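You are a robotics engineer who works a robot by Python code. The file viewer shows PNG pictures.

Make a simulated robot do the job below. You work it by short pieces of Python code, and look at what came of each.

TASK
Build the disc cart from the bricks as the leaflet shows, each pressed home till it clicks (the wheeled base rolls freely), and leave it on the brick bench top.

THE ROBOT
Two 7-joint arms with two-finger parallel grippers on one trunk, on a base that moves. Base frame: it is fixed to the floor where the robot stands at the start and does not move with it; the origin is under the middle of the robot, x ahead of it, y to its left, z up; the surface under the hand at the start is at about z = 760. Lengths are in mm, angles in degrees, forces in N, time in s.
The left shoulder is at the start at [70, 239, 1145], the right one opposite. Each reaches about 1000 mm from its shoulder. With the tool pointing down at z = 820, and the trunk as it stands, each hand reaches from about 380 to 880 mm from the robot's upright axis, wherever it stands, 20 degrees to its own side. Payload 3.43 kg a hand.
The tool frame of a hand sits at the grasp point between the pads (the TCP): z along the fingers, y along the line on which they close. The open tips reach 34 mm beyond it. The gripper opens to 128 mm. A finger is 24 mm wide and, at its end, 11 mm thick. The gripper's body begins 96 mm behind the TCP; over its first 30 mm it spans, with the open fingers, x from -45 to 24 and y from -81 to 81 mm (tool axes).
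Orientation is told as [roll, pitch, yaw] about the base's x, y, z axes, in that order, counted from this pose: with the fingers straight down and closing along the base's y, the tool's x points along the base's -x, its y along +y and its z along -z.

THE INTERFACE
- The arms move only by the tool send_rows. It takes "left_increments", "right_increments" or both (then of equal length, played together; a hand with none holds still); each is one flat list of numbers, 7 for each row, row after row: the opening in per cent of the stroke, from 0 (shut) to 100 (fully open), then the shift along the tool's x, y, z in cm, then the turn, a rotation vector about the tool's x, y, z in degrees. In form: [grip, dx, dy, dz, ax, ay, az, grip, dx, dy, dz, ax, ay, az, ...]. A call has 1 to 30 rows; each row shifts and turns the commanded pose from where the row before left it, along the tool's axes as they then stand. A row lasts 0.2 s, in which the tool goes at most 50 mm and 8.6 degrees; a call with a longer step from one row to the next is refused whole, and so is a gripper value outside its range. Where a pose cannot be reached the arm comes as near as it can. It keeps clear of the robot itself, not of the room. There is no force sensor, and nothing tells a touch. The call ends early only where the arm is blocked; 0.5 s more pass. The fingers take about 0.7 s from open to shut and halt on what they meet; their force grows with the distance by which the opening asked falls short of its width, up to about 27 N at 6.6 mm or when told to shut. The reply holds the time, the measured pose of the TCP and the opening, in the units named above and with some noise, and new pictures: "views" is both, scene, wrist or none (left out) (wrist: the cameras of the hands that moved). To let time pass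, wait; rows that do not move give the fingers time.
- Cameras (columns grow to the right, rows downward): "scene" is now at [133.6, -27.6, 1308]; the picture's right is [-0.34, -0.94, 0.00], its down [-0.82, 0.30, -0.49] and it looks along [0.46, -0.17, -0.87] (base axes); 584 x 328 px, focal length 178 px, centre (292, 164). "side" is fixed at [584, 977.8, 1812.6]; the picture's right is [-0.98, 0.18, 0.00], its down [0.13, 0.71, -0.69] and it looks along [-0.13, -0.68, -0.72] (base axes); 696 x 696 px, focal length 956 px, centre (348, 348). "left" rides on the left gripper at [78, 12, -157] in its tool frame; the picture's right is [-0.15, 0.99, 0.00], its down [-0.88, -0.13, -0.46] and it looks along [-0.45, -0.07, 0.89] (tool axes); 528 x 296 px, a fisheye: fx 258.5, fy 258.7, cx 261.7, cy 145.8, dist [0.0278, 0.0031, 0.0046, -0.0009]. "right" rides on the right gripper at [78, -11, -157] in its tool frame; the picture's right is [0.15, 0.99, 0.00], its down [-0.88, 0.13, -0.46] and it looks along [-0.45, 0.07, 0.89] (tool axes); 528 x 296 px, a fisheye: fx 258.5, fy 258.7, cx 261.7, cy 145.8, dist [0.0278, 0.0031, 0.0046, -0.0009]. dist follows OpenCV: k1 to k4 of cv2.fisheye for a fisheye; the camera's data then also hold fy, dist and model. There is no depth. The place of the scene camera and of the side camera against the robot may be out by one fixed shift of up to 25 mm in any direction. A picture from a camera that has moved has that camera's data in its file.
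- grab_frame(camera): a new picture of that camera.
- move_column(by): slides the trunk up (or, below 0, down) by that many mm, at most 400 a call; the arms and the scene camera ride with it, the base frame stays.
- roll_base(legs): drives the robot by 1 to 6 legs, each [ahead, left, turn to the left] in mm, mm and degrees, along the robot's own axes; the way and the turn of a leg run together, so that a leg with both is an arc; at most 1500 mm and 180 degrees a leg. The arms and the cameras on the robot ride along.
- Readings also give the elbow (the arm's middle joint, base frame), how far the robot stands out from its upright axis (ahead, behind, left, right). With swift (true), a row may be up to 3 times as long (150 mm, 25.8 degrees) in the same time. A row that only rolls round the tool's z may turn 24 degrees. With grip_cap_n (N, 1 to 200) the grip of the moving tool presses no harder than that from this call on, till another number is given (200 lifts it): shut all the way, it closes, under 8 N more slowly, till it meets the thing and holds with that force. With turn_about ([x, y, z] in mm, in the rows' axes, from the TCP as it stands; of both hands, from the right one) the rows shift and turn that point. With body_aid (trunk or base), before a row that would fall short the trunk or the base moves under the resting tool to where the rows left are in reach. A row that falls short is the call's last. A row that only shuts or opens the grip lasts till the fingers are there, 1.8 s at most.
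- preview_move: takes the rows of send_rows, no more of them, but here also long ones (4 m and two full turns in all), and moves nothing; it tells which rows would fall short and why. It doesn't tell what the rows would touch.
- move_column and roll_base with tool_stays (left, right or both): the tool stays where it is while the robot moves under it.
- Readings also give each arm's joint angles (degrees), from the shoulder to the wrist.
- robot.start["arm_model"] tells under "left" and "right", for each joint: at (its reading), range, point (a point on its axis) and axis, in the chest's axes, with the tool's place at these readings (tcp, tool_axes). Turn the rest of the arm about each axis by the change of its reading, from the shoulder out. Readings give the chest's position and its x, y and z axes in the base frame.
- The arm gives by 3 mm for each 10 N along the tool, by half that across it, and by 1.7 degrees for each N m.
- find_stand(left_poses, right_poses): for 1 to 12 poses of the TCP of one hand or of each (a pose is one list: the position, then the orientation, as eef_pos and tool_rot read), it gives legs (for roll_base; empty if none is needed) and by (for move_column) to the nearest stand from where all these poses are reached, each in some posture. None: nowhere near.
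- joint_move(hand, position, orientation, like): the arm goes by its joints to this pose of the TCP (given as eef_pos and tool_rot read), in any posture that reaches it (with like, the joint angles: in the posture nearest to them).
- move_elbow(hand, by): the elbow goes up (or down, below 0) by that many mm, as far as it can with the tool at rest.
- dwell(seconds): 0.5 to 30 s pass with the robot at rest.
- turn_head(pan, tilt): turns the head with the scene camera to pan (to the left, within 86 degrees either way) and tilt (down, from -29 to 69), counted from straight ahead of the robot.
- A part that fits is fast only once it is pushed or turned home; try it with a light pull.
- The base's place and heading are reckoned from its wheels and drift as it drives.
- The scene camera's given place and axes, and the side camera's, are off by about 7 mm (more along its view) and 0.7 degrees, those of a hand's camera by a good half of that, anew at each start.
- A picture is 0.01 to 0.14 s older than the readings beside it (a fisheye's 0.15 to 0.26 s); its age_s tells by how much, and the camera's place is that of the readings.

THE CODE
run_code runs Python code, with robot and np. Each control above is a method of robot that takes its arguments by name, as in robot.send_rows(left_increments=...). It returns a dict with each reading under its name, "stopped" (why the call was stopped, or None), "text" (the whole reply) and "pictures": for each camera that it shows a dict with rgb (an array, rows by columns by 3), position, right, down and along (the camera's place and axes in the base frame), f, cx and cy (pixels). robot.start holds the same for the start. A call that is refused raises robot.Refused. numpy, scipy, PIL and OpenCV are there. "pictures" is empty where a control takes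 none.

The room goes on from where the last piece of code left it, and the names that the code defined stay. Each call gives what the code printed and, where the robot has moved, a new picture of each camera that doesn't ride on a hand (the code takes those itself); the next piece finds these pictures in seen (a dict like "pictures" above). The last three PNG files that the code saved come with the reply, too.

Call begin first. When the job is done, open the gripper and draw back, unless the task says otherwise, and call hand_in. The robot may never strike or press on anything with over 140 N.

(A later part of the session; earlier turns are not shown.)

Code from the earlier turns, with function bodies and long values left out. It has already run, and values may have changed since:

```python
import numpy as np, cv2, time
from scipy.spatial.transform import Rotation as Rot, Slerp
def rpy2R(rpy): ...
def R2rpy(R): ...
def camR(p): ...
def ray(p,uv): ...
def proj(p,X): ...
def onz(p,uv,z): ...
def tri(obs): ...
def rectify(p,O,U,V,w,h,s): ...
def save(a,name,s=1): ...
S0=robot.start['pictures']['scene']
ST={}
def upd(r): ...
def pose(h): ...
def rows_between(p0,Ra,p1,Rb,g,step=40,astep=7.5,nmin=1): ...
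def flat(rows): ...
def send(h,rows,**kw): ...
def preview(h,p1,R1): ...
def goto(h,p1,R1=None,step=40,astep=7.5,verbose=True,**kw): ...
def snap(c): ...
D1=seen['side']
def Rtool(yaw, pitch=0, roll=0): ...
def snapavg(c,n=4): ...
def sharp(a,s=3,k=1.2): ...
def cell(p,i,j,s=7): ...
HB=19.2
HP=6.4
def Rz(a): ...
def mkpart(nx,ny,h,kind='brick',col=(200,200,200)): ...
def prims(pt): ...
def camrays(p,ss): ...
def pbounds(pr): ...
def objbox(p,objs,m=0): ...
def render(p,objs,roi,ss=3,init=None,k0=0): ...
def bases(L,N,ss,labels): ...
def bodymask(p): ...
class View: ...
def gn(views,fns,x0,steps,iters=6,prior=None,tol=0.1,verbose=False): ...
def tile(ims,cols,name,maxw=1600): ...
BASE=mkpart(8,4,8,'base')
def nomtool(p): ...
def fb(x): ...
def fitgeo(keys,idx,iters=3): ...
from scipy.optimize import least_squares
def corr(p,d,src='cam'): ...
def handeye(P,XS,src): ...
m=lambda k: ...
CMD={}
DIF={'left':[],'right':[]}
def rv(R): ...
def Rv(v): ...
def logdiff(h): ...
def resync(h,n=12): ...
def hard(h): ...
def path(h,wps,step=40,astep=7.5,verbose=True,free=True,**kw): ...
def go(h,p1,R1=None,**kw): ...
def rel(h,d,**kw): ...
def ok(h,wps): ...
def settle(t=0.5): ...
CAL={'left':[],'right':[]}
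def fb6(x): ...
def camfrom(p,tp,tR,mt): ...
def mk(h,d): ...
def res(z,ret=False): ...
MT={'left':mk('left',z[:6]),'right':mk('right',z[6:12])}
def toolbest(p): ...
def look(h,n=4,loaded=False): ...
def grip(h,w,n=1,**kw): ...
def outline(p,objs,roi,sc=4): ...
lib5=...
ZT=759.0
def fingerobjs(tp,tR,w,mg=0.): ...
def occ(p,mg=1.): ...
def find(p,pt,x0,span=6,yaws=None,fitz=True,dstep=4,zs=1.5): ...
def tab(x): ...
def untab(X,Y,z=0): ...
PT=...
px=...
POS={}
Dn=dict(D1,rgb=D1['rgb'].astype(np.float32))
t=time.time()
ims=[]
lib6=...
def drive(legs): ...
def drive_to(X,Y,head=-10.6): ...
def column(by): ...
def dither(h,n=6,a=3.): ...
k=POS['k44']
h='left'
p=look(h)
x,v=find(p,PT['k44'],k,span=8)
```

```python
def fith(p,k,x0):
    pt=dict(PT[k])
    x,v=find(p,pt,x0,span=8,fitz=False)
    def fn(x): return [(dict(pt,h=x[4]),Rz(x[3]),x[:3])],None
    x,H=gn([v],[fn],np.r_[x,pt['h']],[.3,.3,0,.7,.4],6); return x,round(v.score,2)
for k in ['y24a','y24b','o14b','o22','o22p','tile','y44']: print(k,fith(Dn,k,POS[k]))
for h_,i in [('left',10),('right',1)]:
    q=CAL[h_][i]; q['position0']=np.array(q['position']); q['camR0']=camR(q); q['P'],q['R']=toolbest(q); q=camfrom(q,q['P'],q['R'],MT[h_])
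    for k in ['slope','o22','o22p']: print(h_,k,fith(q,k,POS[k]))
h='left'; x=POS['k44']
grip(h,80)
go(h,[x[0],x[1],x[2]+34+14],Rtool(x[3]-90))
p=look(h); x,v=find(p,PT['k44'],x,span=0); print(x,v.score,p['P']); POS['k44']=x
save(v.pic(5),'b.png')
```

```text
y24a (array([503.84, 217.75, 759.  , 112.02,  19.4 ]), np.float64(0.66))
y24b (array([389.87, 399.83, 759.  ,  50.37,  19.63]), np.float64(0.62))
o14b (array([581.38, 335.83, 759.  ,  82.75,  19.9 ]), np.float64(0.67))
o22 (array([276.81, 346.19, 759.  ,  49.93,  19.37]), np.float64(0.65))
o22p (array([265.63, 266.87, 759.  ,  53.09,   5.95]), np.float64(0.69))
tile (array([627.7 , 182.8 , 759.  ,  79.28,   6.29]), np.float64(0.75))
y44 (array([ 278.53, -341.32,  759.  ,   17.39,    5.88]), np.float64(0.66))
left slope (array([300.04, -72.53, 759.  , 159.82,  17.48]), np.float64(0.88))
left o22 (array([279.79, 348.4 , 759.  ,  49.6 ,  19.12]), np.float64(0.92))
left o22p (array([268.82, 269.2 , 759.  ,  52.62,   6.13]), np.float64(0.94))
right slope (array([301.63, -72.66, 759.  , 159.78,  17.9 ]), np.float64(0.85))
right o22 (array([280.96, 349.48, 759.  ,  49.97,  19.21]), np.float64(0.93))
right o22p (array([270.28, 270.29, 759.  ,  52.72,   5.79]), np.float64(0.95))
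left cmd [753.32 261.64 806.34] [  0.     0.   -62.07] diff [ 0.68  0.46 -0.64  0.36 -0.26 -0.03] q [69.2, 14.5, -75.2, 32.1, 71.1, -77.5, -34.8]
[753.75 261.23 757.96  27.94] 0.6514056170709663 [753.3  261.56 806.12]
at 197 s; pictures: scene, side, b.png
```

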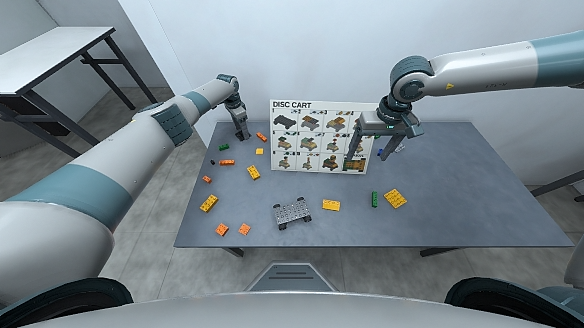

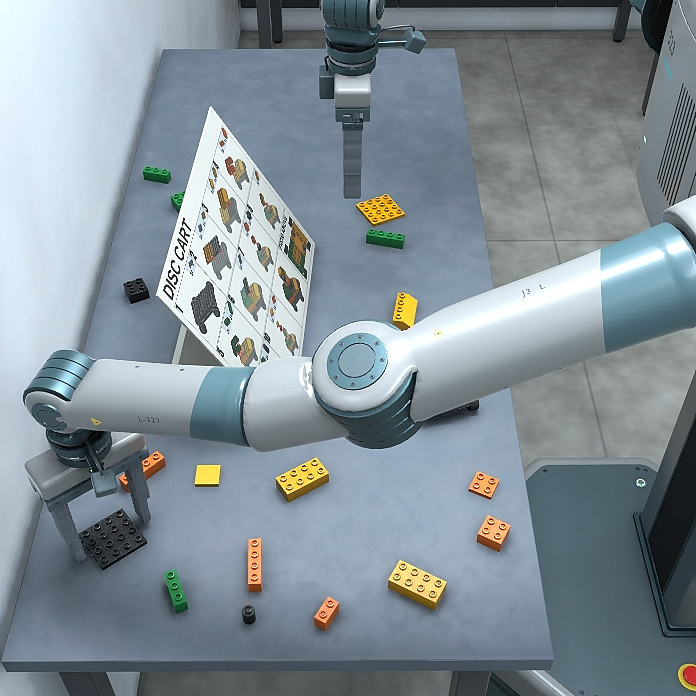

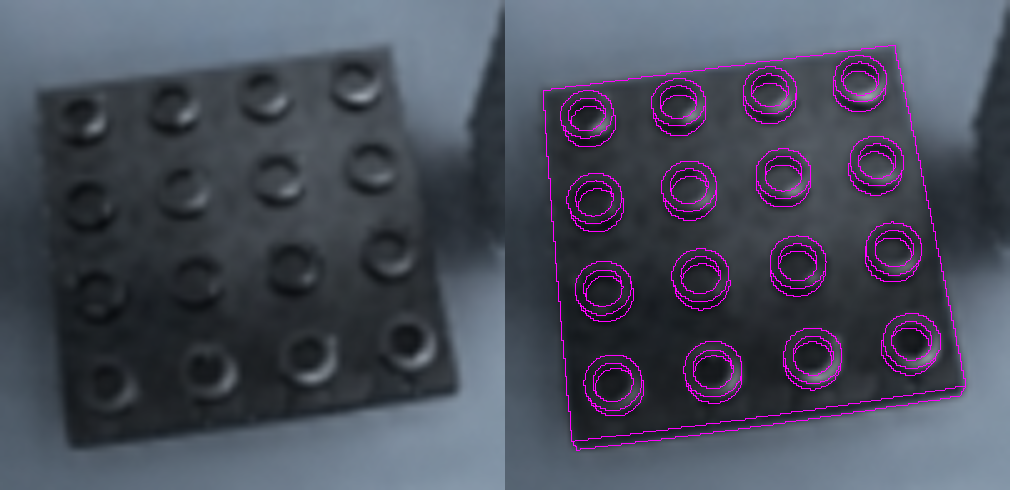

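```python
lib7=r'''
HELD={}
def heldobj(p,k,y):
    """y: part origin (bottom centre) in tool axes, then rotvec in tool axes applied to nominal"""
    Rn=HELD[p['hand']]['Rn']
    return (PT[k],p['R']@Rv(y[3:6])@Rn,p['P']+p['R']@y[:3])
def fitheld(p,prior=(3,1,.5,.4,.7,.7),iters=5,fixed=(),store=True):
    Hd=HELD[p['hand']]; k=Hd['k']; fn=lambda y:([heldobj(p,k,y)],None)
    v=View(p,objbox(p,fn(Hd['y'])[0],7),occl=occ(p),fixed=fixed)
    y,H=gn([v],[fn],Hd['y'],[.3,.3,.6,1.,1.,0 if PT[k]['kind']=='round' else .7],iters,prior=prior)
    if store: Hd['y']=y
    return y,v
def sethold(h,k,x,p):
    Rp=p['R'].T@Rz(x[3]); 
    if PT[k]['kind']=='round': Rp=p['R'].T@Rz(R2rpy(p['R'])[2])
    Rn=np.round(Rp); 
    if abs(np.linalg.det(Rn)-1)>.01: Rn=Rp
    y=np.r_[p['R'].T@(x[:3]-p['P']),rv(Rp@Rn.T)]
    HELD[h]=dict(k=k,Rn=Rn,y=y); return y
'''
open('lib7.py','w').write(lib7); exec(lib7)
x=POS['k44']
go(h,[x[0],x[1],758.1+34+1.4],Rtool(x[3]-90),step=8)
p=look(h); x,v=find(p,PT['k44'],x,span=0); print('before',x,p['R'].T@(x[:3]-p['P']))
print(grip(h,0))
p=look(h); x,v=find(p,PT['k44'],x,span=0); print('closed',x,sethold(h,'k44',x,p),p['w']); im1=v.pic(5)
rel(h,[0,0,25],step=10)
p=look(h); y,v=fitheld(p); print('lifted',y,p['w'],v.score)
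tile([im1,v.pic(5)],1,'a.png')
```

```text
left cmd [753.75 261.23 793.5 ] [  0.     0.   -62.06] diff [ 1.65  0.07  0.4   0.14 -0.04 -0.04] q [68.7, 12.6, -74.8, 27.7, 71.1, -76.1, -37.2]
before [753.2  261.24 757.63  27.98] [ 0.3  -0.61 36.09]
62.8
closed [754.11 261.42 757.44  27.74] [ 0.34 -0.05 36.06 -0.01 -0.04  0.07] 62.8
left cmd [753.75 261.23 818.5 ] [  0.     0.   -62.06] diff [ 1.15 -0.43  0.    0.17  0.32 -0.14] q [71.0, 15.4, -78.7, 33.7, 74.6, -78.1, -33.7]
lifted [ 0.56 -0.02 35.76  0.01  0.14  0.11] 62.8 0.678658507687427
at 201 s; pictures: scene, side, a.png
```

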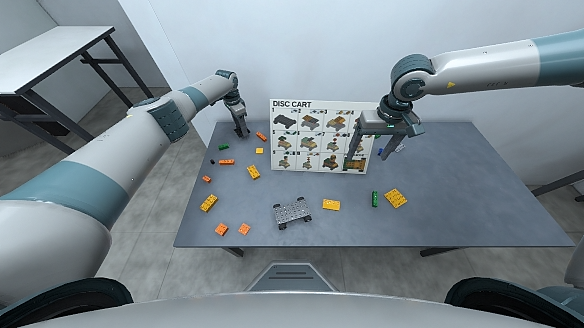

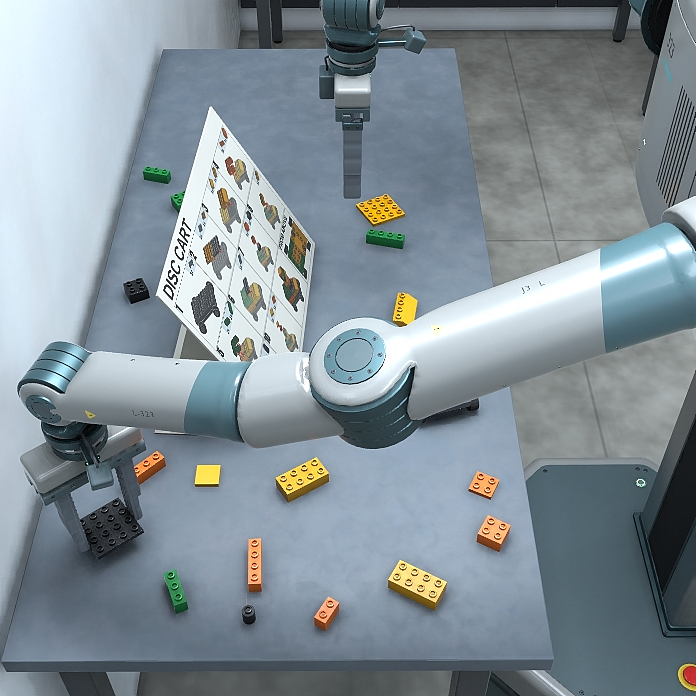

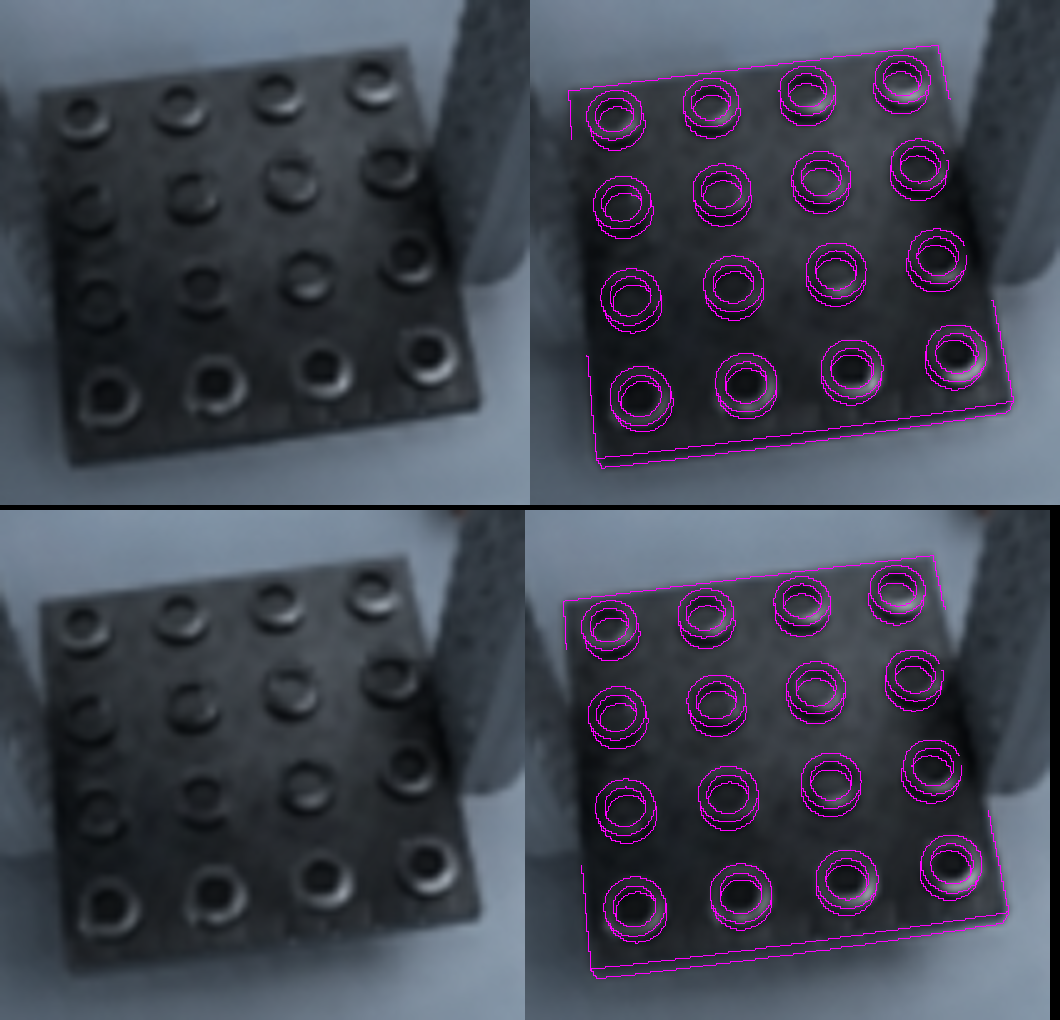

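```python
lib8=r'''
PLAN={'k44':(32,0,0),'y44':(-32,0,0),'slope':(48,0,6.4),'y24a':(16,0,6.4),'o14a':(-32,24,6.4),'o14b':(-32,-24,6.4),'o12':(-56,0,6.4),
'g13a':(-24,24,25.6),'g13b':(-24,-24,25.6),'g14':(-56,0,25.6),'gray':(16,0,25.6),'k22':(16,0,32.),'o22':(16,0,51.2),'y24b':(16,0,70.4),
'g22':(16,0,89.6),'ra':(24,24,89.6),'rb':(24,-24,89.6),'o22p':(16,0,108.8),'tile':(16,0,115.2)}
def cartR(x): return (Rv([x[4],x[5],0]) if len(x)>4 else np.eye(3))@Rz(x[3])
def cartobjs(x,built=None):
    R=cartR(x); o=[(BASE,R,x[:3]-R@np.array([0,0,BASE['h']]))]
    for k in (BUILT if built is None else built): o.append((PT[k],R,x[:3]+R@np.array(PLAN[k],float)))
    return o
def fitcart(p,x0=None,held=True,span=0,prior=(5,5,1,3),iters=5,built=None,extra_occ=(),extra_fixed=()):
    x0=np.array(CART['x'] if x0 is None else x0,float); h=p.get('hand')
    fixed=[heldobj(p,HELD[h]['k'],HELD[h]['y'])] if held and h in HELD else []
    fixed+=list(extra_fixed); oc=list(occ(p,1.5))+list(extra_occ)
    fn=lambda x:(cartobjs(x,built),None)
    if span>0:
        v=View(p,objbox(p,fn(x0)[0],8+span*1.5),occl=oc+fixed,sig=1.5,hp=6,ss=1); best=None; g=np.arange(-span,span+.1,4)
        for dx in g:
            for dy in g:
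                xx=x0.copy(); xx[:2]+=[dx,dy]; v.solve(v.setup(fn(xx)[0],near=5),False)
                if best is None or v.score>best[0]: best=(v.score,xx)
        v=View(p,objbox(p,fn(best[1])[0],9),occl=oc+fixed,sig=1.3,hp=5,ss=2)
        x0,H=gn([v],[fn],best[1],[.8,.8,0,.8,0,0][:len(x0)],4,tol=.15)
    v=View(p,objbox(p,fn(x0)[0],6),fixed=fixed,occl=oc)
    x,H=gn([v],[fn],x0,[.3,.3,.6,.3,.8,.8][:len(x0)],iters,prior=prior)
    return x,v
def relpose(obj,x,k):
    """offset of a part from its planned seat, in cart axes: du,dv,dz, rot"""
    pt,R,t=obj; Rc=cartR(x); d=Rc.T@(t-x[:3])-np.array(PLAN[k]); Rr=Rc.T@R
    return np.r_[d,rv(Rr@np.round(Rr).T) if pt['kind']!='round' else np.r_[-np.degrees(Rr[1,2]),np.degrees(Rr[0,2]),0]]
def seatpose(h,x,dz,yaw0):
    """tool pose that puts the held part dz over its seat; yaw0: rough tool yaw"""
    Hd=HELD[h]; k=Hd['k']; Rc=cartR(x); Rh=Rv(Hd['y'][3:])@Hd['Rn']
    opts=[Rc@Rz(a)@Rh.T for a in ((0,) if k=='slope' else (0,180) if PT[k]['nx']!=PT[k]['ny'] else (0,90,180,270))]
    Rt=min(opts,key=lambda R:np.linalg.norm(rv(R@Rtool(yaw0).T)))
    return x[:3]+Rc@(np.array(PLAN[k],float)+[0,0,dz])-Rt@Hd['y'][:3],Rt
'''
open('lib8.py','w').write(lib8); exec(lib8)
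BUILT=[]; CART={'x':np.array([293.9,86.5,790.9,-83.02])}
HELD['left']['y'][3:5]=0
P_,R_=seatpose('left',CART['x'],25,-83)
path('left',[([700,290,900],None),([420,200,900],R_),(P_+[0,0,30],R_),(P_,R_,20)])
p=look('left'); y,vh=fitheld(p); x,v=fitcart(p,span=8); CART['x']=x; print(y,x,v.score,relpose(heldobj(p,'k44',y),x,'k44'))
save(v.pic(5),'a.png')
for yaw,pit in [(97,60),(75,60),(55,60),(75,45)]:
    Rg=Rtool(yaw,pit); tg=x[:3]+Rz(x[3])@np.array([32,0,0]); tp=tg-Rz(yaw)@np.array([130,0,0])+[0,0,55]
    print(yaw,pit,tp,ok('right',[([300,-200,950],Rtool(yaw/2,pit/2)),(tp,Rg)]))
```

```text
left cmd [297.88  54.19 851.66] [  0.     0.   -82.91] diff [-1.78  0.91 -0.96  0.19  0.12 -0.19] q [61.6, 12.2, -92.2, 119.1, 61.6, -96.4, 33.0]
[ 0.69  0.06 35.46  0.28  0.49  0.06] [292.86  84.61 791.23 -82.89] 0.7408601451032428 [-2.04  1.4  24.91 -0.36  0.58 -0.17]
PREVIEW right hand would fall short: row 10, 11, 12, 13, 14, 15, 16, 17 (row 10: joint 3, 7 at its end (1 is at the shoulder); short by 8.0 mm and 4.0 degrees; another posture of the arm reaches the last pose; with body_aid the robot looks for a place from which the rows are in reach)
97 60 [312.67 -76.18 846.23] False
75 60 [263.18 -72.72 846.23] True
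PREVIEW right hand would fall short: row 8 (row 8: joint 4 at its end (1 is at the shoulder); short by 12.0 mm and 2.0 degrees; another posture of the arm reaches the last pose; with body_aid the robot looks for a place from which the rows are in reach)
55 60 [222.26 -53.64 846.23] False
75 45 [263.18 -72.72 846.23] True
at 207 s; pictures: scene, side, a.png
```

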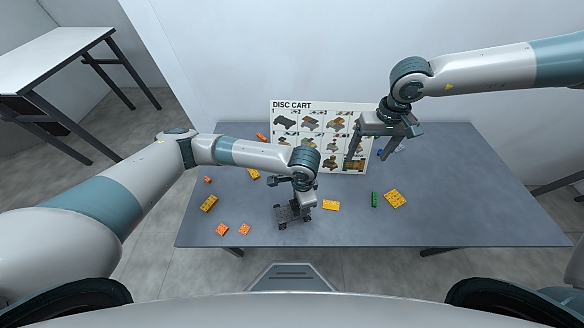

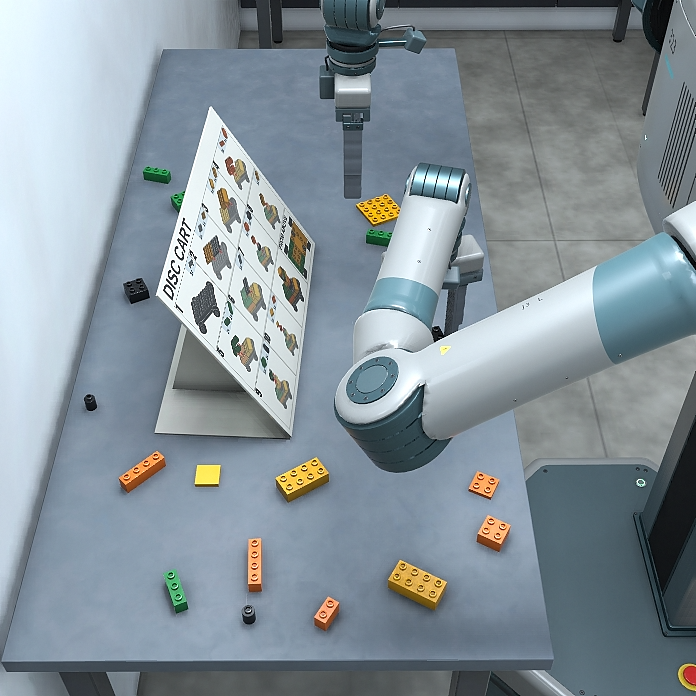

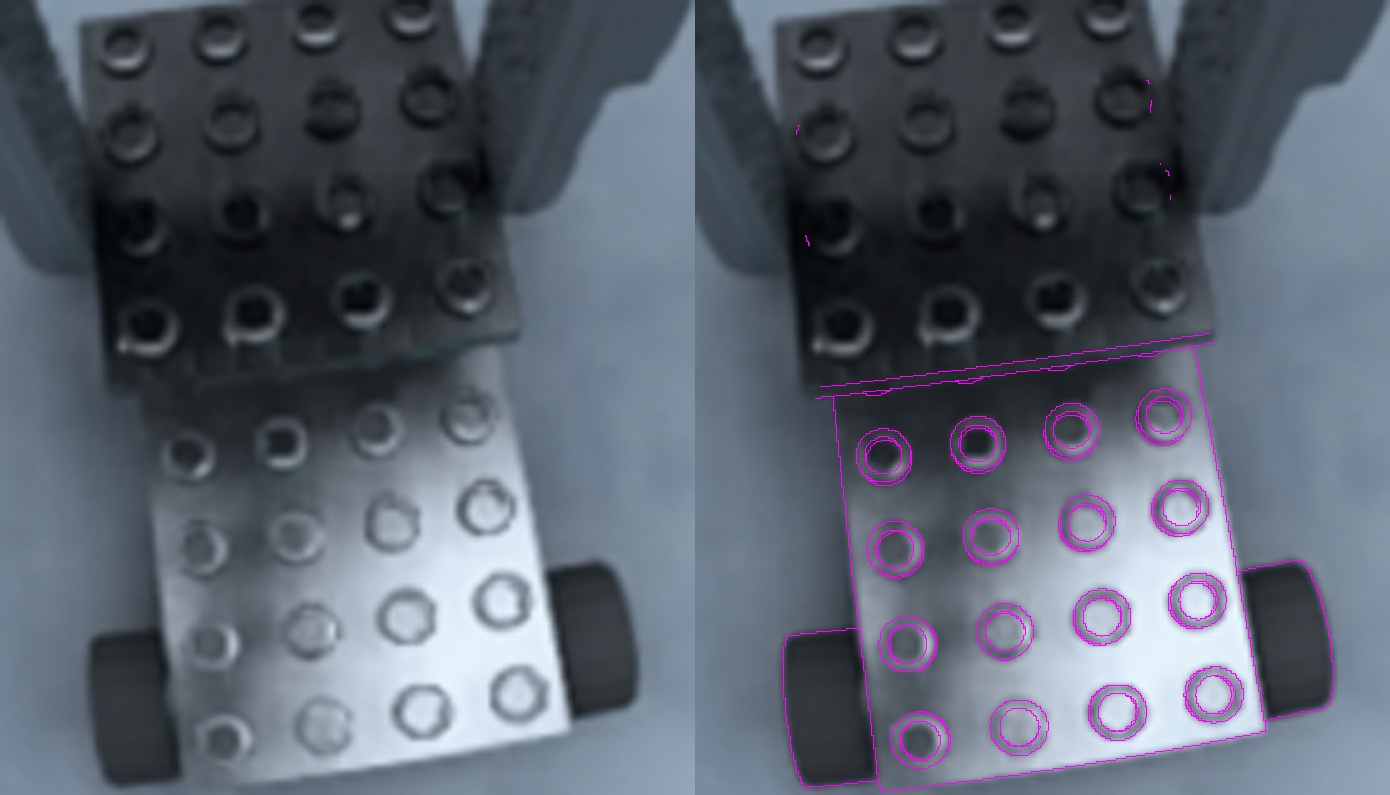

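```python
lib9=r'''
def fitheld(p,prior=(3,1,.4,.15,.3,.5),iters=5,fixed=(),store=True):
    Hd=HELD[p['hand']]; k=Hd['k']; fn=lambda y:([heldobj(p,k,y)],None)
    y0=Hd.setdefault('y0',Hd['y'].copy())
    v=View(p,objbox(p,fn(y0)[0],7),occl=occ(p),fixed=fixed)
    y,H=gn([v],[fn],y0,[.3,.3,.6,1.,1.,0 if PT[k]['kind']=='round' else .7],iters,prior=prior)
    if store: Hd['y']=y
    return y,v
def measure(h,span=0,loaded=False,refit=True):
    p=look(h,loaded=loaded); k=HELD[h]['k']
    if refit: y,vh=fitheld(p,fixed=cartobjs(CART['x']) if span==0 else ())
    else: y=HELD[h]['y']; vh=None
    x,v=fitcart(p,span=span); CART['x']=x
    e=relpose(heldobj(p,k,y),x,k); print('held',y,'cart',x,'%.2f'%v.score,'| OFF',e)
    return p,e,v,vh
def align(h,dz,tol=.25,n=4,span=0):
    for i in range(n):
        p,e,v,vh=measure(h,span=span if i==0 else 0)
        if max(abs(e[0]),abs(e[1]))<tol and abs(e[2]-dz)<.8 and abs(e[5])<.3: break
        if i==n-1: break
        P_,R_=seatpose(h,CART['x'],dz,R2rpy(CMD[h][1])[2])
        d=P_-p['P']; dR=Rv([0,0,rv(R_@p['R'].T)[2]]) if PT[HELD[h]['k']]['kind']!='round' else np.eye(3)
        if i>0: d[:2]*=.8
        go(h,CMD[h][0]+d,dR@CMD[h][1],step=10,verbose=False)
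    return p,e,v,vh
def showall(p,h=None,sc=4,m=14,gamma=.75):
    objs=cartobjs(CART['x'])+([heldobj(p,HELD[h]['k'],HELD[h]['y'])] if h in HELD else [])
    roi=objbox(p,objs,m); q=dict(p,rgb=255*(np.clip(p['rgb'],0,255)/255)**gamma)
    return np.hstack([outline(q,[],roi,sc),outline(q,objs,roi,sc)])
def crop(p,c,w=70,hh=45,sc=6,gamma=.6):
    u,v=proj(p,c); H,W=p['rgb'].shape[:2]
    roi=(int(max(0,u-w)),int(max(0,v-hh)),int(min(W,u+w)),int(min(H,v+hh)))
    return outline(dict(p,rgb=255*(np.clip(p['rgb'],0,255)/255)**gamma),[],roi,sc)
def seat(k,dz=0): return CART['x'][:3]+cartR(CART['x'])@(np.array(PLAN[k],float)+[0,0,dz])
'''
open('lib9.py','w').write(lib9); exec(lib9)
HELD['left']['y']=np.array([.5,0,35.8,0,0,.08]); HELD['left']['y0']=HELD['left']['y'].copy()
OBS=(np.array([268,-65,846.]),Rtool(75,60))
path('right',[([300,-200,950],Rtool(37,30)),(OBS[0]+[0,-40,40],OBS[1]),OBS])
p,e,v,vh=align('left',7)
q=look('right'); save(q['rgb'][::-1,::-1],'a.png',2.5); save(crop(q,seat('k44')),'b.png'); save(showall(p,'left'),'c.png')
```

```text
time: 210.5
left_eef_pos: [298.0, 56.1, 849.4]
left_tool_rot: [-0.1, 0.2, -83.1]
left_width: 62.8
left_joint angles: [61.6, 12.3, -91.8, 119.2, 61.8, -96.6, 32.8]
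left_elbow: [418.2, 371.9, 1062.8]
right_eef_pos: [282.4, -151.9, 916.5]
right_tool_rot: [3.1, -45.0, 53.3]
right_width: 99.4
right_joint angles: [101.8, 73.2, -143.5, 135.5, -124.4, 14.1, -172.5]
right_elbow: [21.8, -517.3, 1271.2]
right hand out of reach, approached as far as the arm can: row 12 (row 12: joint 3, 7 at its end (1 is at the shoulder); short by 7.0 mm and 4.0 degrees)
right joints allow a turn about the tool's z of: [360.0, 0.0]
trunk travel left (down, up): [-745.0, 195.0]
robot x, y, heading: [-73.7, 156.1, -10.2]
stands out: [528.0, 299.0, 364.0, 728.0]
chest position: [-70.2, 154.7, 1268.5]
chest axes: [[0.984, -0.1779, -0.0032], [0.178, 0.984, 0.0017], [0.0029, -0.0022, 1.0]]
head pan, tilt: [-0.1, 54.9]
Traceback (most recent call last):
  File "code28", line 40, in <module>
    path('right',[([300,-200,950],Rtool(37,30)),(OBS[0]+[0,-40,40],OBS[1]),OBS])
    ~~~~^^^^^^^^^^^^^^^^^^^^^^^^^^^^^^^^^^^^^^^^^^^^^^^^^^^^^^^^^^^^^^^^^^^^^^^^
RuntimeError: move stopped / short
at 210 s; pictures: scene, side
```

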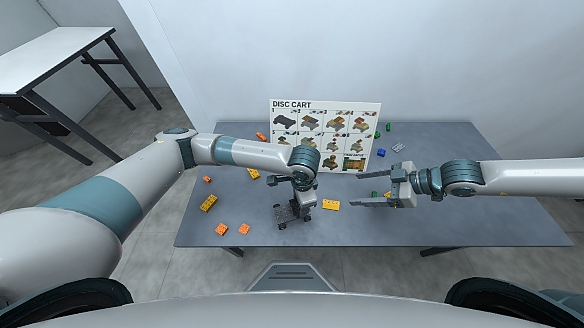

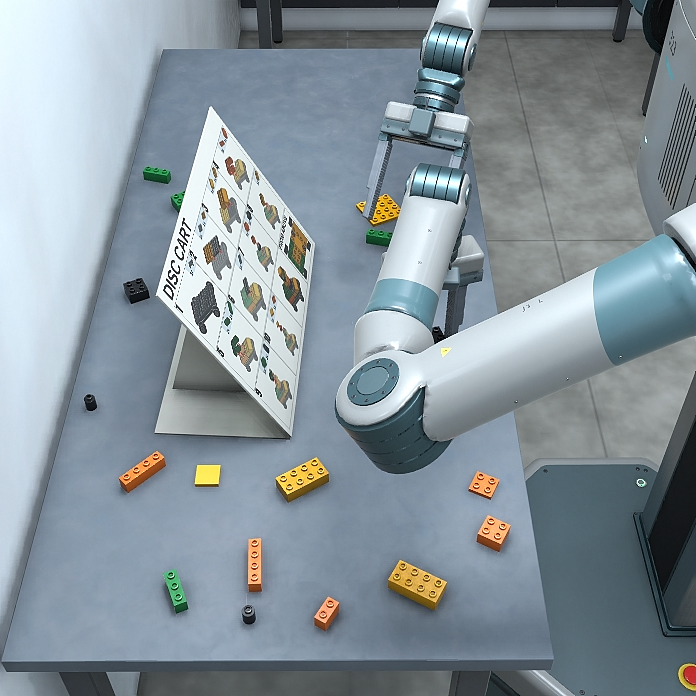

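```python
lib10=r'''
AM=robot.start['arm_model']
def fk(h,q,chest=None):
    m=AM[h]; R=np.eye(3); t=np.zeros(3); pts=[]
    for i in range(7):
        a=np.array(m['axis'][i]); a=a/np.linalg.norm(a); c=np.array(m['point'][i]); pts.append(R@c+t)
        Ri=Rot.from_rotvec(a*np.radians(q[i]-m['at'][i])).as_matrix(); t=t+R@(c-Ri@c); R=R@Ri
    cp,cR=chest if chest is not None else chestpose()
    return cp+cR@(R@np.array(m['tcp'])+t), cR@R@np.array(m['tool_axes']).T, cp+np.array(pts)@cR.T
def chestpose(dz=0): return np.array(ST['chest position'])+[0,0,dz], np.array(ST['chest axes']).T
def ik(h,P,R,q0,chest=None,w=0.02):
    rg=np.array(AM[h]['range']); mid=rg.mean(1); hw=(rg[:,1]-rg[:,0])/2
    def f(q):
        p,r,_=fk(h,q,chest); return np.r_[p-P,5*rv(r@R.T),w*50*((q-mid)/hw)**3]
    s=least_squares(f,np.clip(q0,rg[:,0]+1,rg[:,1]-1),bounds=(rg[:,0],rg[:,1]),max_nfev=80)
    return s.x,np.linalg.norm(s.fun[:6]),np.min(hw-np.abs(s.x-mid))
'''
open('lib10.py','w').write(lib10); exec(lib10)
for h_ in ['left','right']:
    a,b,c=fk(h_,ST[h_+'_joint angles']); print(a-pose(h_)[0],rv(b@pose(h_)[1].T),c[3],ST[h_+'_elbow'])
rng=np.random.default_rng(0)
for dz in [0,-120]:
  for yaw in [75,97]:
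    Pq=seat('k44')-Rz(yaw)@np.array([125,0,0])+[0,0,55]
    sols=[]
    for q0 in [[90,40,-90,100,-90,60,-150],[60,40,-90,100,90,-30,30],[60,40,-60,100,-30,30,150],[40,30,-60,100,60,-40,0]]:
        q,e,mg=ik('right',Pq,Rtool(yaw,60),np.array(q0,float),chestpose(dz))
        print(dz,yaw,q.round(0),round(e,1),round(mg),fk('right',q,chestpose(dz))[2][3].round(0))
```

```text
[-4.03  0.3   3.86] [-0.08 -0.31 -0.04] [ 414.52  370.82 1066.89] [418.2, 371.9, 1062.8]
[-2.73  3.69  3.01] [ 0.04 -0.3   0.19] [  20.93 -516.38 1271.47] [21.8, -517.3, 1271.2]
0 75 [  78.   60. -135.  122. -158.  -11. -158.] 0.0 6 [ 105. -487. 1196.]
0 75 [ 13.  62. -51. 122. 101. -35. -66.] 0.0 22 [ -45. -466. 1056.]
0 75 [ 31.  66. -74. 122. -70.  25. 108.] 0.0 22 [  -7. -485. 1099.]
0 75 [  4.  57. -37. 122.  97. -44. -64.] 0.0 22 [ -70. -444. 1022.]
0 97 [  89.   43. -147.  105. -164.  -34. -151.] 21.1 0 [ 222. -423. 1233.]
0 97 [ 30.  52. -56. 105. 114. -62. -84.] 0.0 39 [  49. -438. 1032.]
0 97 [ 41.  55. -72. 105. -58.  55.  92.] 0.0 39 [  72. -455. 1071.]
0 97 [ 24.  49. -46. 105. 109. -68. -81.] 0.0 39 [  34. -420. 1004.]
-120 75 [ 102.   64. -147.  135. -164.   -7. -142.] 7.6 0 [  87. -500. 1165.]
-120 75 [ 25.  70. -52. 135. 101. -36. -49.] 0.0 9 [ -31. -497. 1005.]
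-120 75 [ 45.  74. -76. 135. -75.  28. 127.] 0.0 9 [  -9. -508. 1046.]
-120 75 [ 12.  65. -35. 135.  98. -45. -47.] 0.0 9 [ -50. -480.  962.]
-120 97 [ 102.   47. -147.  116. -164.  -32. -143.] 49.1 0 [ 197. -443. 1185.]
-120 97 [ 38.  57. -53. 116. 118. -64. -70.] 0.0 28 [  57. -464.  961.]
-120 97 [ 54.  62. -75. 116. -54.  54. 103.] 0.0 28 [  77. -483. 1020.]
-120 97 [ 36.  56. -49. 116. 117. -66. -69.] 0.0 28 [  55. -460.  951.]
at 210 s; pictures: none, as the robot has not moved
```

```python
lib11=r'''
def sgo(h,wps,**kw):
    if not ok(h,wps): raise RuntimeError('preview failed')
    return path(h,wps,**kw)
def jmove(h,P,R,like):
    q,e,mg=ik(h,np.array(P,float),R,np.array(like,float)); print('ik',q.round(0),round(e,1),round(mg))
    r=upd(robot.joint_move(hand=h,position=[float(a) for a in P],orientation=[float(a) for a in R2rpy(R)],like=[float(a) for a in q]))
    settle(); CMD[h]=(np.array(P,float),R); DIF[h][:]=[]; print(h,'after joint_move diff',logdiff(h),ST[h+'_joint angles'])
'''
open('lib11.py','w').write(lib11); exec(lib11)
sgo('right',[([240,-300,1000],Rtool(10,15))])
jmove('right',[250,-260,990],Rtool(97,45),[41,55,-72,105,-58,55,92])
```

```text
right cmd [ 240. -300. 1000.] [ -0. -15.  10.] diff [2.2  1.4  0.6  0.48 0.08 0.23] q [117.7, 88.4, -125.2, 143.4, -104.3, 72.6, -143.6]
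ik [ 54.  82. -68. 115. -54.  72.  94.] 0.0 29
right after joint_move diff [-0.2   0.5  -0.8   0.22 -0.11  0.26] [56.4, 83.3, -69.6, 116.0, -53.4, 71.9, 93.5]
at 219 s; pictures: scene, side
```

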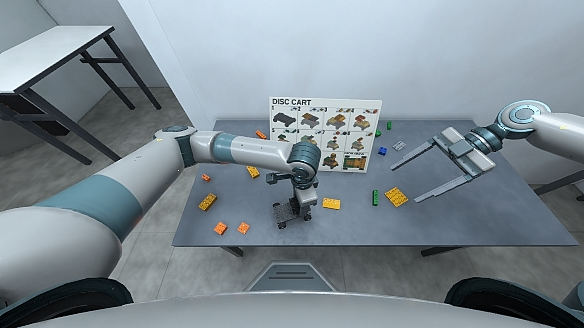

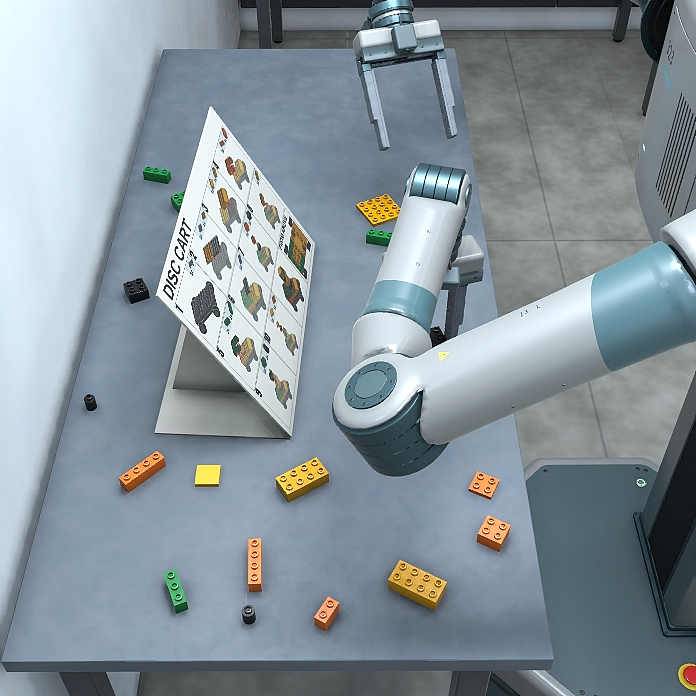

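```python
print(ST['robot x, y, heading'],ST['chest position'],logdiff('left'))
OBS=(seat('k44')-Rz(80)@np.array([118,0,0])+[0,0,50],Rtool(80,60))
grip('right',128)
sgo('right',[(OBS[0]+[0,-50,50],OBS[1]),OBS])
p,e,v,vh=align('left',7,span=8)
q=look('right'); save(q['rgb'][::-1,::-1],'a.png',2.5); save(crop(q,seat('k44')),'b.png'); save(showall(p,'left'),'c.png')
```

```text
[-73.7, 156.1, -10.2] [-69.7, 152.6, 1257.8] [ 0.12  1.91 -2.26  0.19  0.12 -0.19]
right cmd [276.33 -63.35 841.23] [  0. -60.  80.] diff [-0.53  0.65  0.37 -0.17  0.18 -0.04] q [38.9, 64.2, -81.2, 119.3, -64.6, 28.2, 102.7]
held [ 0.68  0.06 35.47  0.16  0.37  0.04] cart [292.99  84.8  791.16 -82.89] 0.73 | OFF [-2.15  1.25 24.31 -0.24  0.47 -0.15]
held [ 0.62  0.03 35.62  0.17  0.16  0.05] cart [292.95  84.83 791.11 -82.97] 0.74 | OFF [-0.45 -0.18  6.98 -0.01  0.24  0.21]
held [ 0.66  0.05 35.49  0.14  0.27  0.01] cart [293.09  84.43 790.93 -82.95] 0.73 | OFF [-0.67 -0.14  7.43 -0.04  0.48 -0.21]
held [ 0.61  0.03 35.59  0.19  0.25  0.05] cart [292.67  84.2  790.93 -83.08] 0.74 | OFF [-0.11  0.23  6.95 -0.12  0.45  0.26]
at 227 s; pictures: scene, side, a.png, b.png, c.png
```

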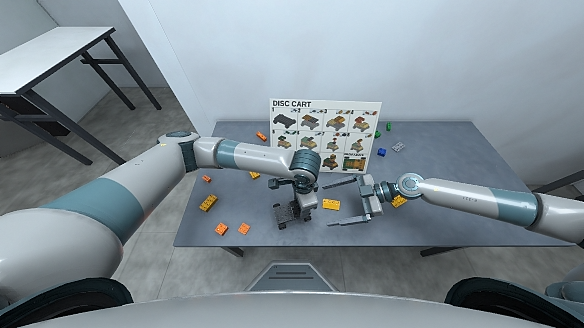

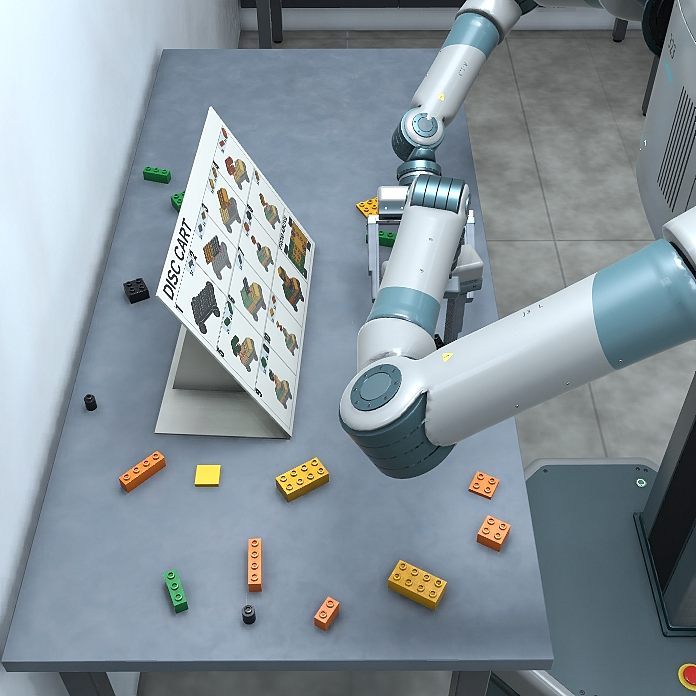

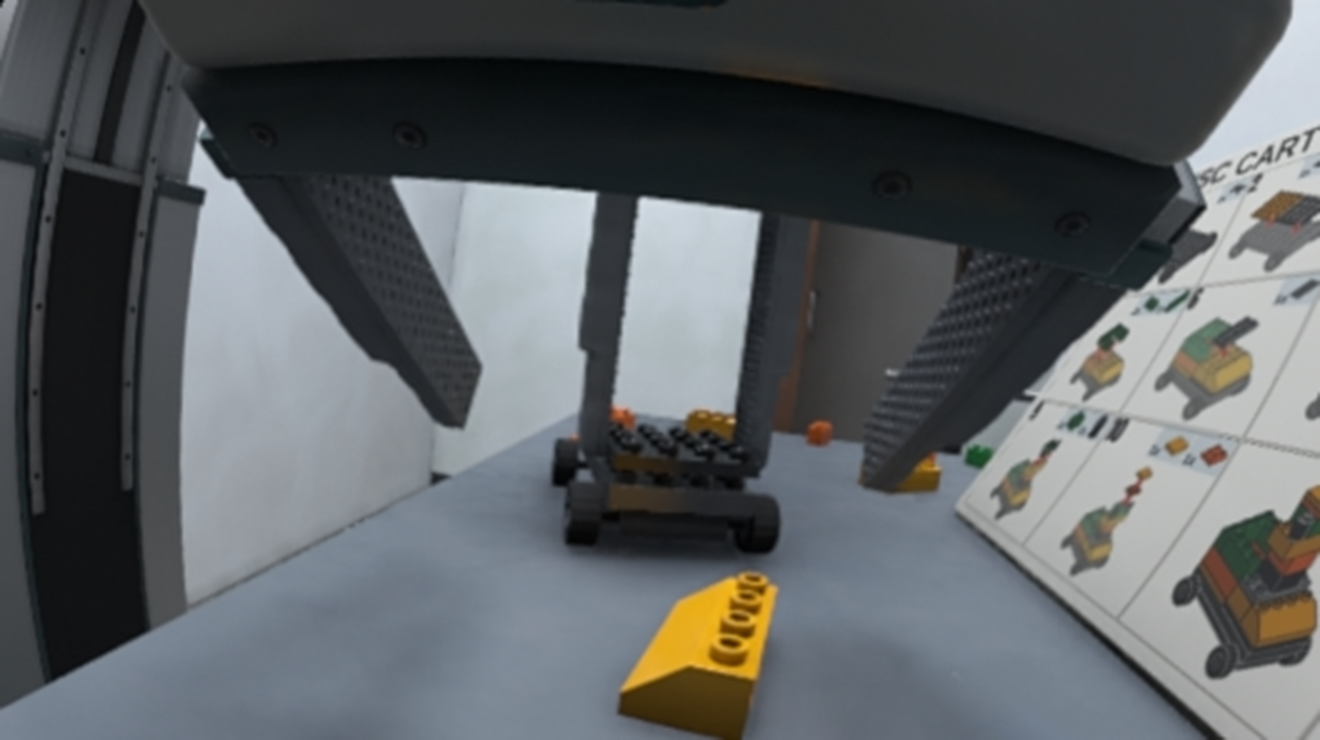

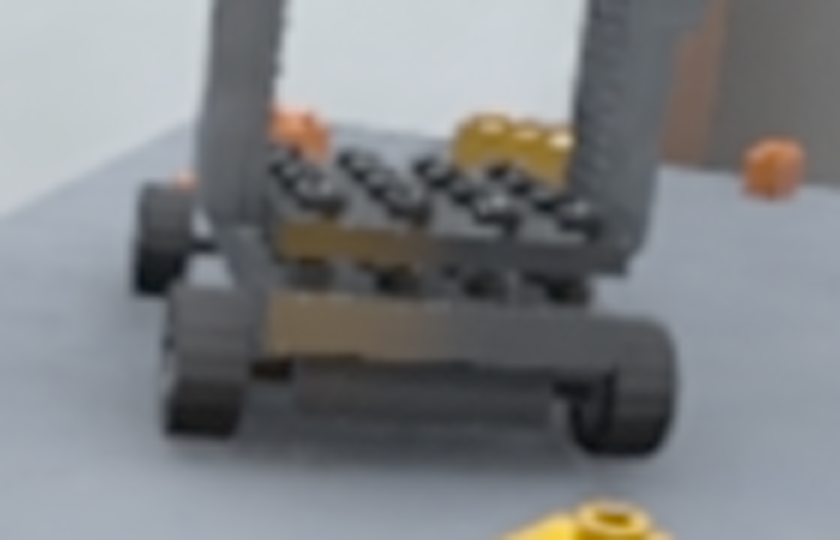

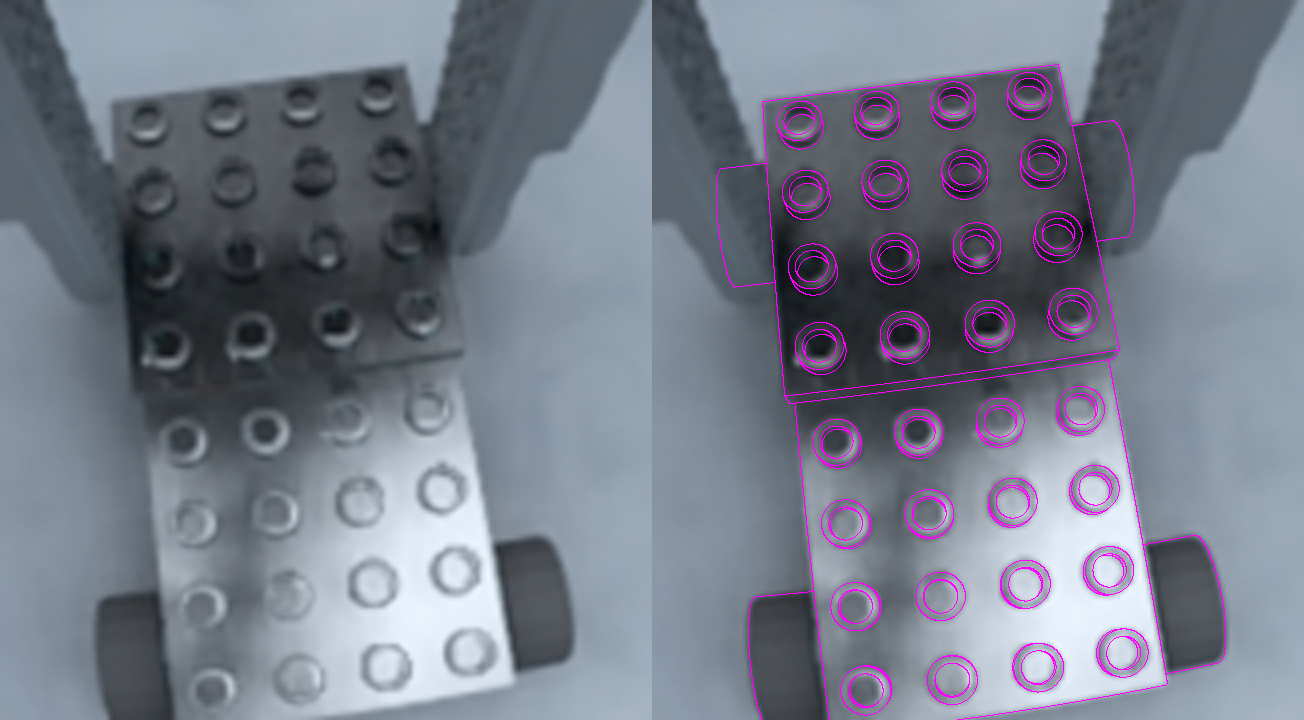

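```python
lib12=r'''
def down(h,d,obs=None,step=2.):
    df=rel(h,[0,0,-d],step=step,free=False,verbose=False)
    p=look(h,loaded=True); k=HELD[h]['k']
    y,vh=fitheld(p,prior=(3,1,1.5,.5,1.5,.5),fixed=cartobjs(CART['x']))
    x0=CART['x'].copy(); x0[:3]+=0
    x,v=fitcart(p,prior=(5,5,3,3)); e=relpose(heldobj(p,k,y),x,k)
    print('cmdz %.1f'%CMD[h][0][2],'give(read)',p['P']-CMD[h][0],'rot',rv(p['R']@CMD[h][1].T),'| held',y,'| cart',x,'| OFF',e,'w',p['w'])
    LAST['p']=p; LAST['x']=x; LAST['e']=e
    if obs:
        q=look(obs); LAST['q']=q; return crop(q,seat(k),55,32,6)
LAST={}
'''
open('lib12.py','w').write(lib12); exec(lib12)
ims=[down('left',d,'right') for d in (3,2.5,2.5,2)]
tile(ims,2,'a.png')
```

```text
cmdz 831.0 give(read) [-1.05  0.88 -0.65] rot [ 0.38 -0.19  0.02] | held [ 0.64  0.04 35.51  0.33  0.3   0.06] | cart [291.96  84.8  790.74 -83.03] | OFF [-0.35  0.24  4.05 -0.09  0.65  0.24] w 62.8
cmdz 828.5 give(read) [-0.65 -0.17  1.4 ] rot [ 0.3  -0.2  -0.04] | held [ 0.64  0.03 35.55  0.34  0.19  0.05] | cart [292.45  84.16 790.73 -82.75] | OFF [ 0.09 -0.06  3.57 -0.1   0.46 -0.09] w 62.8
cmdz 826.0 give(read) [-0.55 -0.77  3.65] rot [ 0.22 -0.2  -0.04] | held [ 0.64  0.03 35.5   0.38  0.3   0.06] | cart [292.55  83.53 790.75 -82.75] | OFF [ 0.12 -0.06  3.35 -0.15  0.5  -0.1 ] w 62.8
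cmdz 824.0 give(read) [-0.35  0.23  5.4 ] rot [ 0.06 -0.19  0.09] | held [ 0.66  0.02 35.52  0.3   0.2   0.06] | cart [292.67  84.4  790.47 -82.58] | OFF [ 0.08 -0.09  3.36 -0.1   0.24 -0.14] w 62.8
at 234 s; pictures: scene, side, a.png
```

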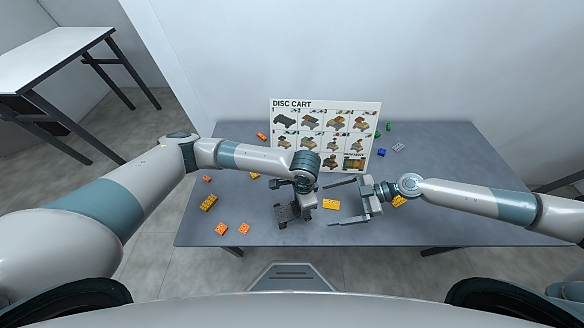

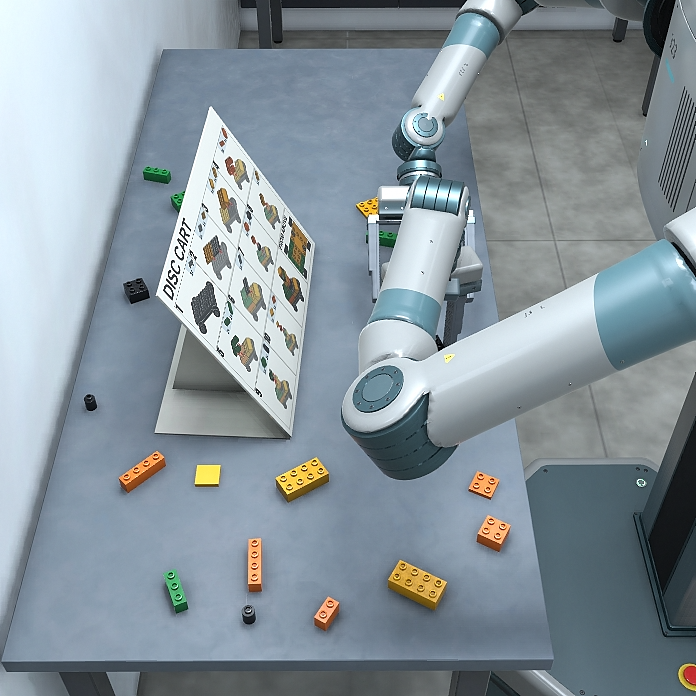

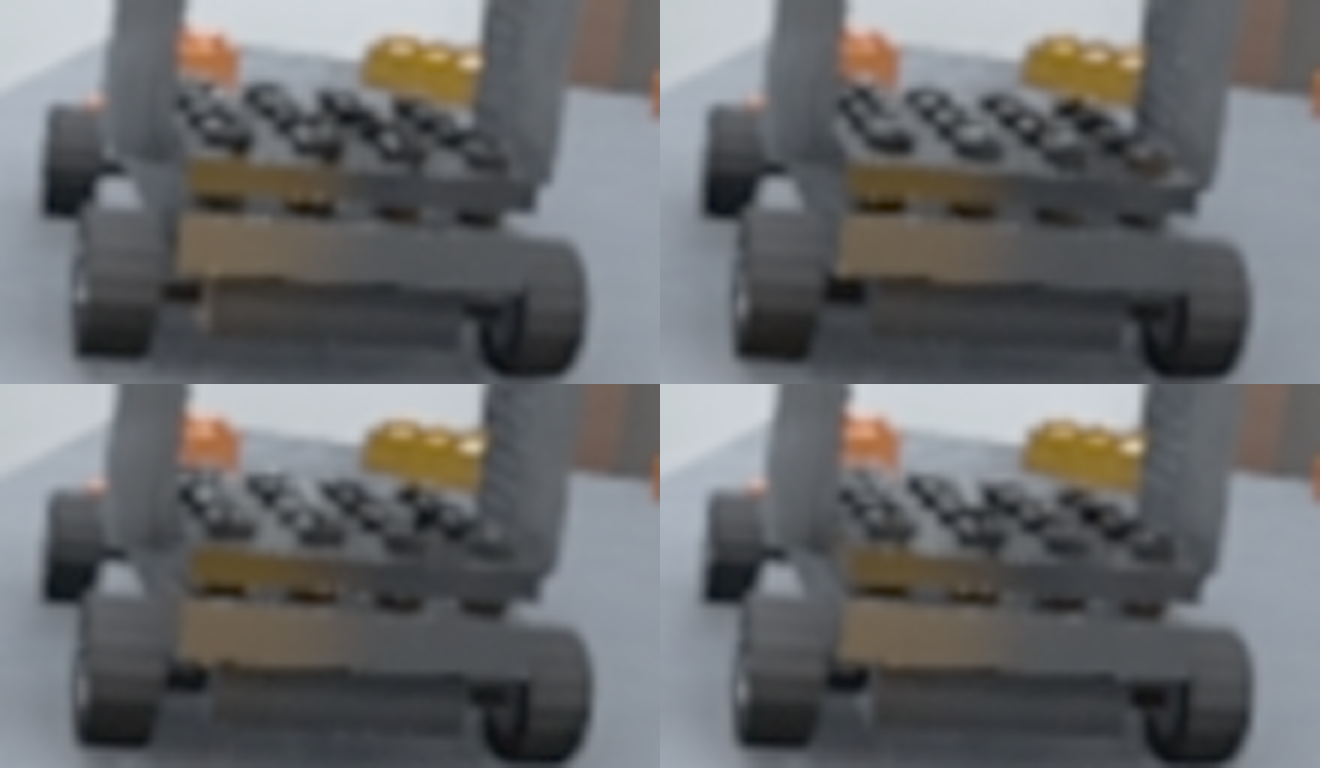

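```python
ims=[]
for d in (2.5,2.5,2.5,2.5):
    ims.append(down('left',d,'right'))
    if LAST['e'][2]<0.8: break
tile(ims,2,'a.png')
```

```text
cmdz 821.5 give(read) [-0.25  0.03  7.75] rot [-0.02 -0.19  0.08] | held [ 0.63  0.03 35.52  0.35  0.27  0.06] | cart [292.75  84.15 790.43 -82.61] | OFF [ 0.1  -0.05  3.25 -0.17  0.22 -0.11] w 62.8
cmdz 819.0 give(read) [-0.65 -0.77  9.55] rot [-0.11 -0.17  0.01] | held [ 0.68  0.04 35.42  0.3   0.32  0.05] | cart [292.38  83.31 789.81 -82.67] | OFF [ 0.07 -0.05  3.27 -0.14  0.19 -0.12] w 62.8
cmdz 816.5 give(read) [-0.95 -1.07 12.  ] rot [-0.24 -0.29 -0.05] | held [ 0.72  0.03 35.12  0.42  0.65  0.01] | cart [292.21  82.99 790.25 -82.7 ] | OFF [ 0.08 -0.11  3.08 -0.16  0.37 -0.11] w 62.8
cmdz 814.0 give(read) [-0.45 -0.77 12.  ] rot [-0.17 -0.3  -0.01] | held [ 0.58 -0.05 32.93  0.48  0.53  0.  ] | cart [292.62  83.27 790.07 -82.73] | OFF [ 0.16 -0.07  2.95 -0.21  0.32 -0.03] w 62.8
at 240 s; pictures: scene, side, a.png
```

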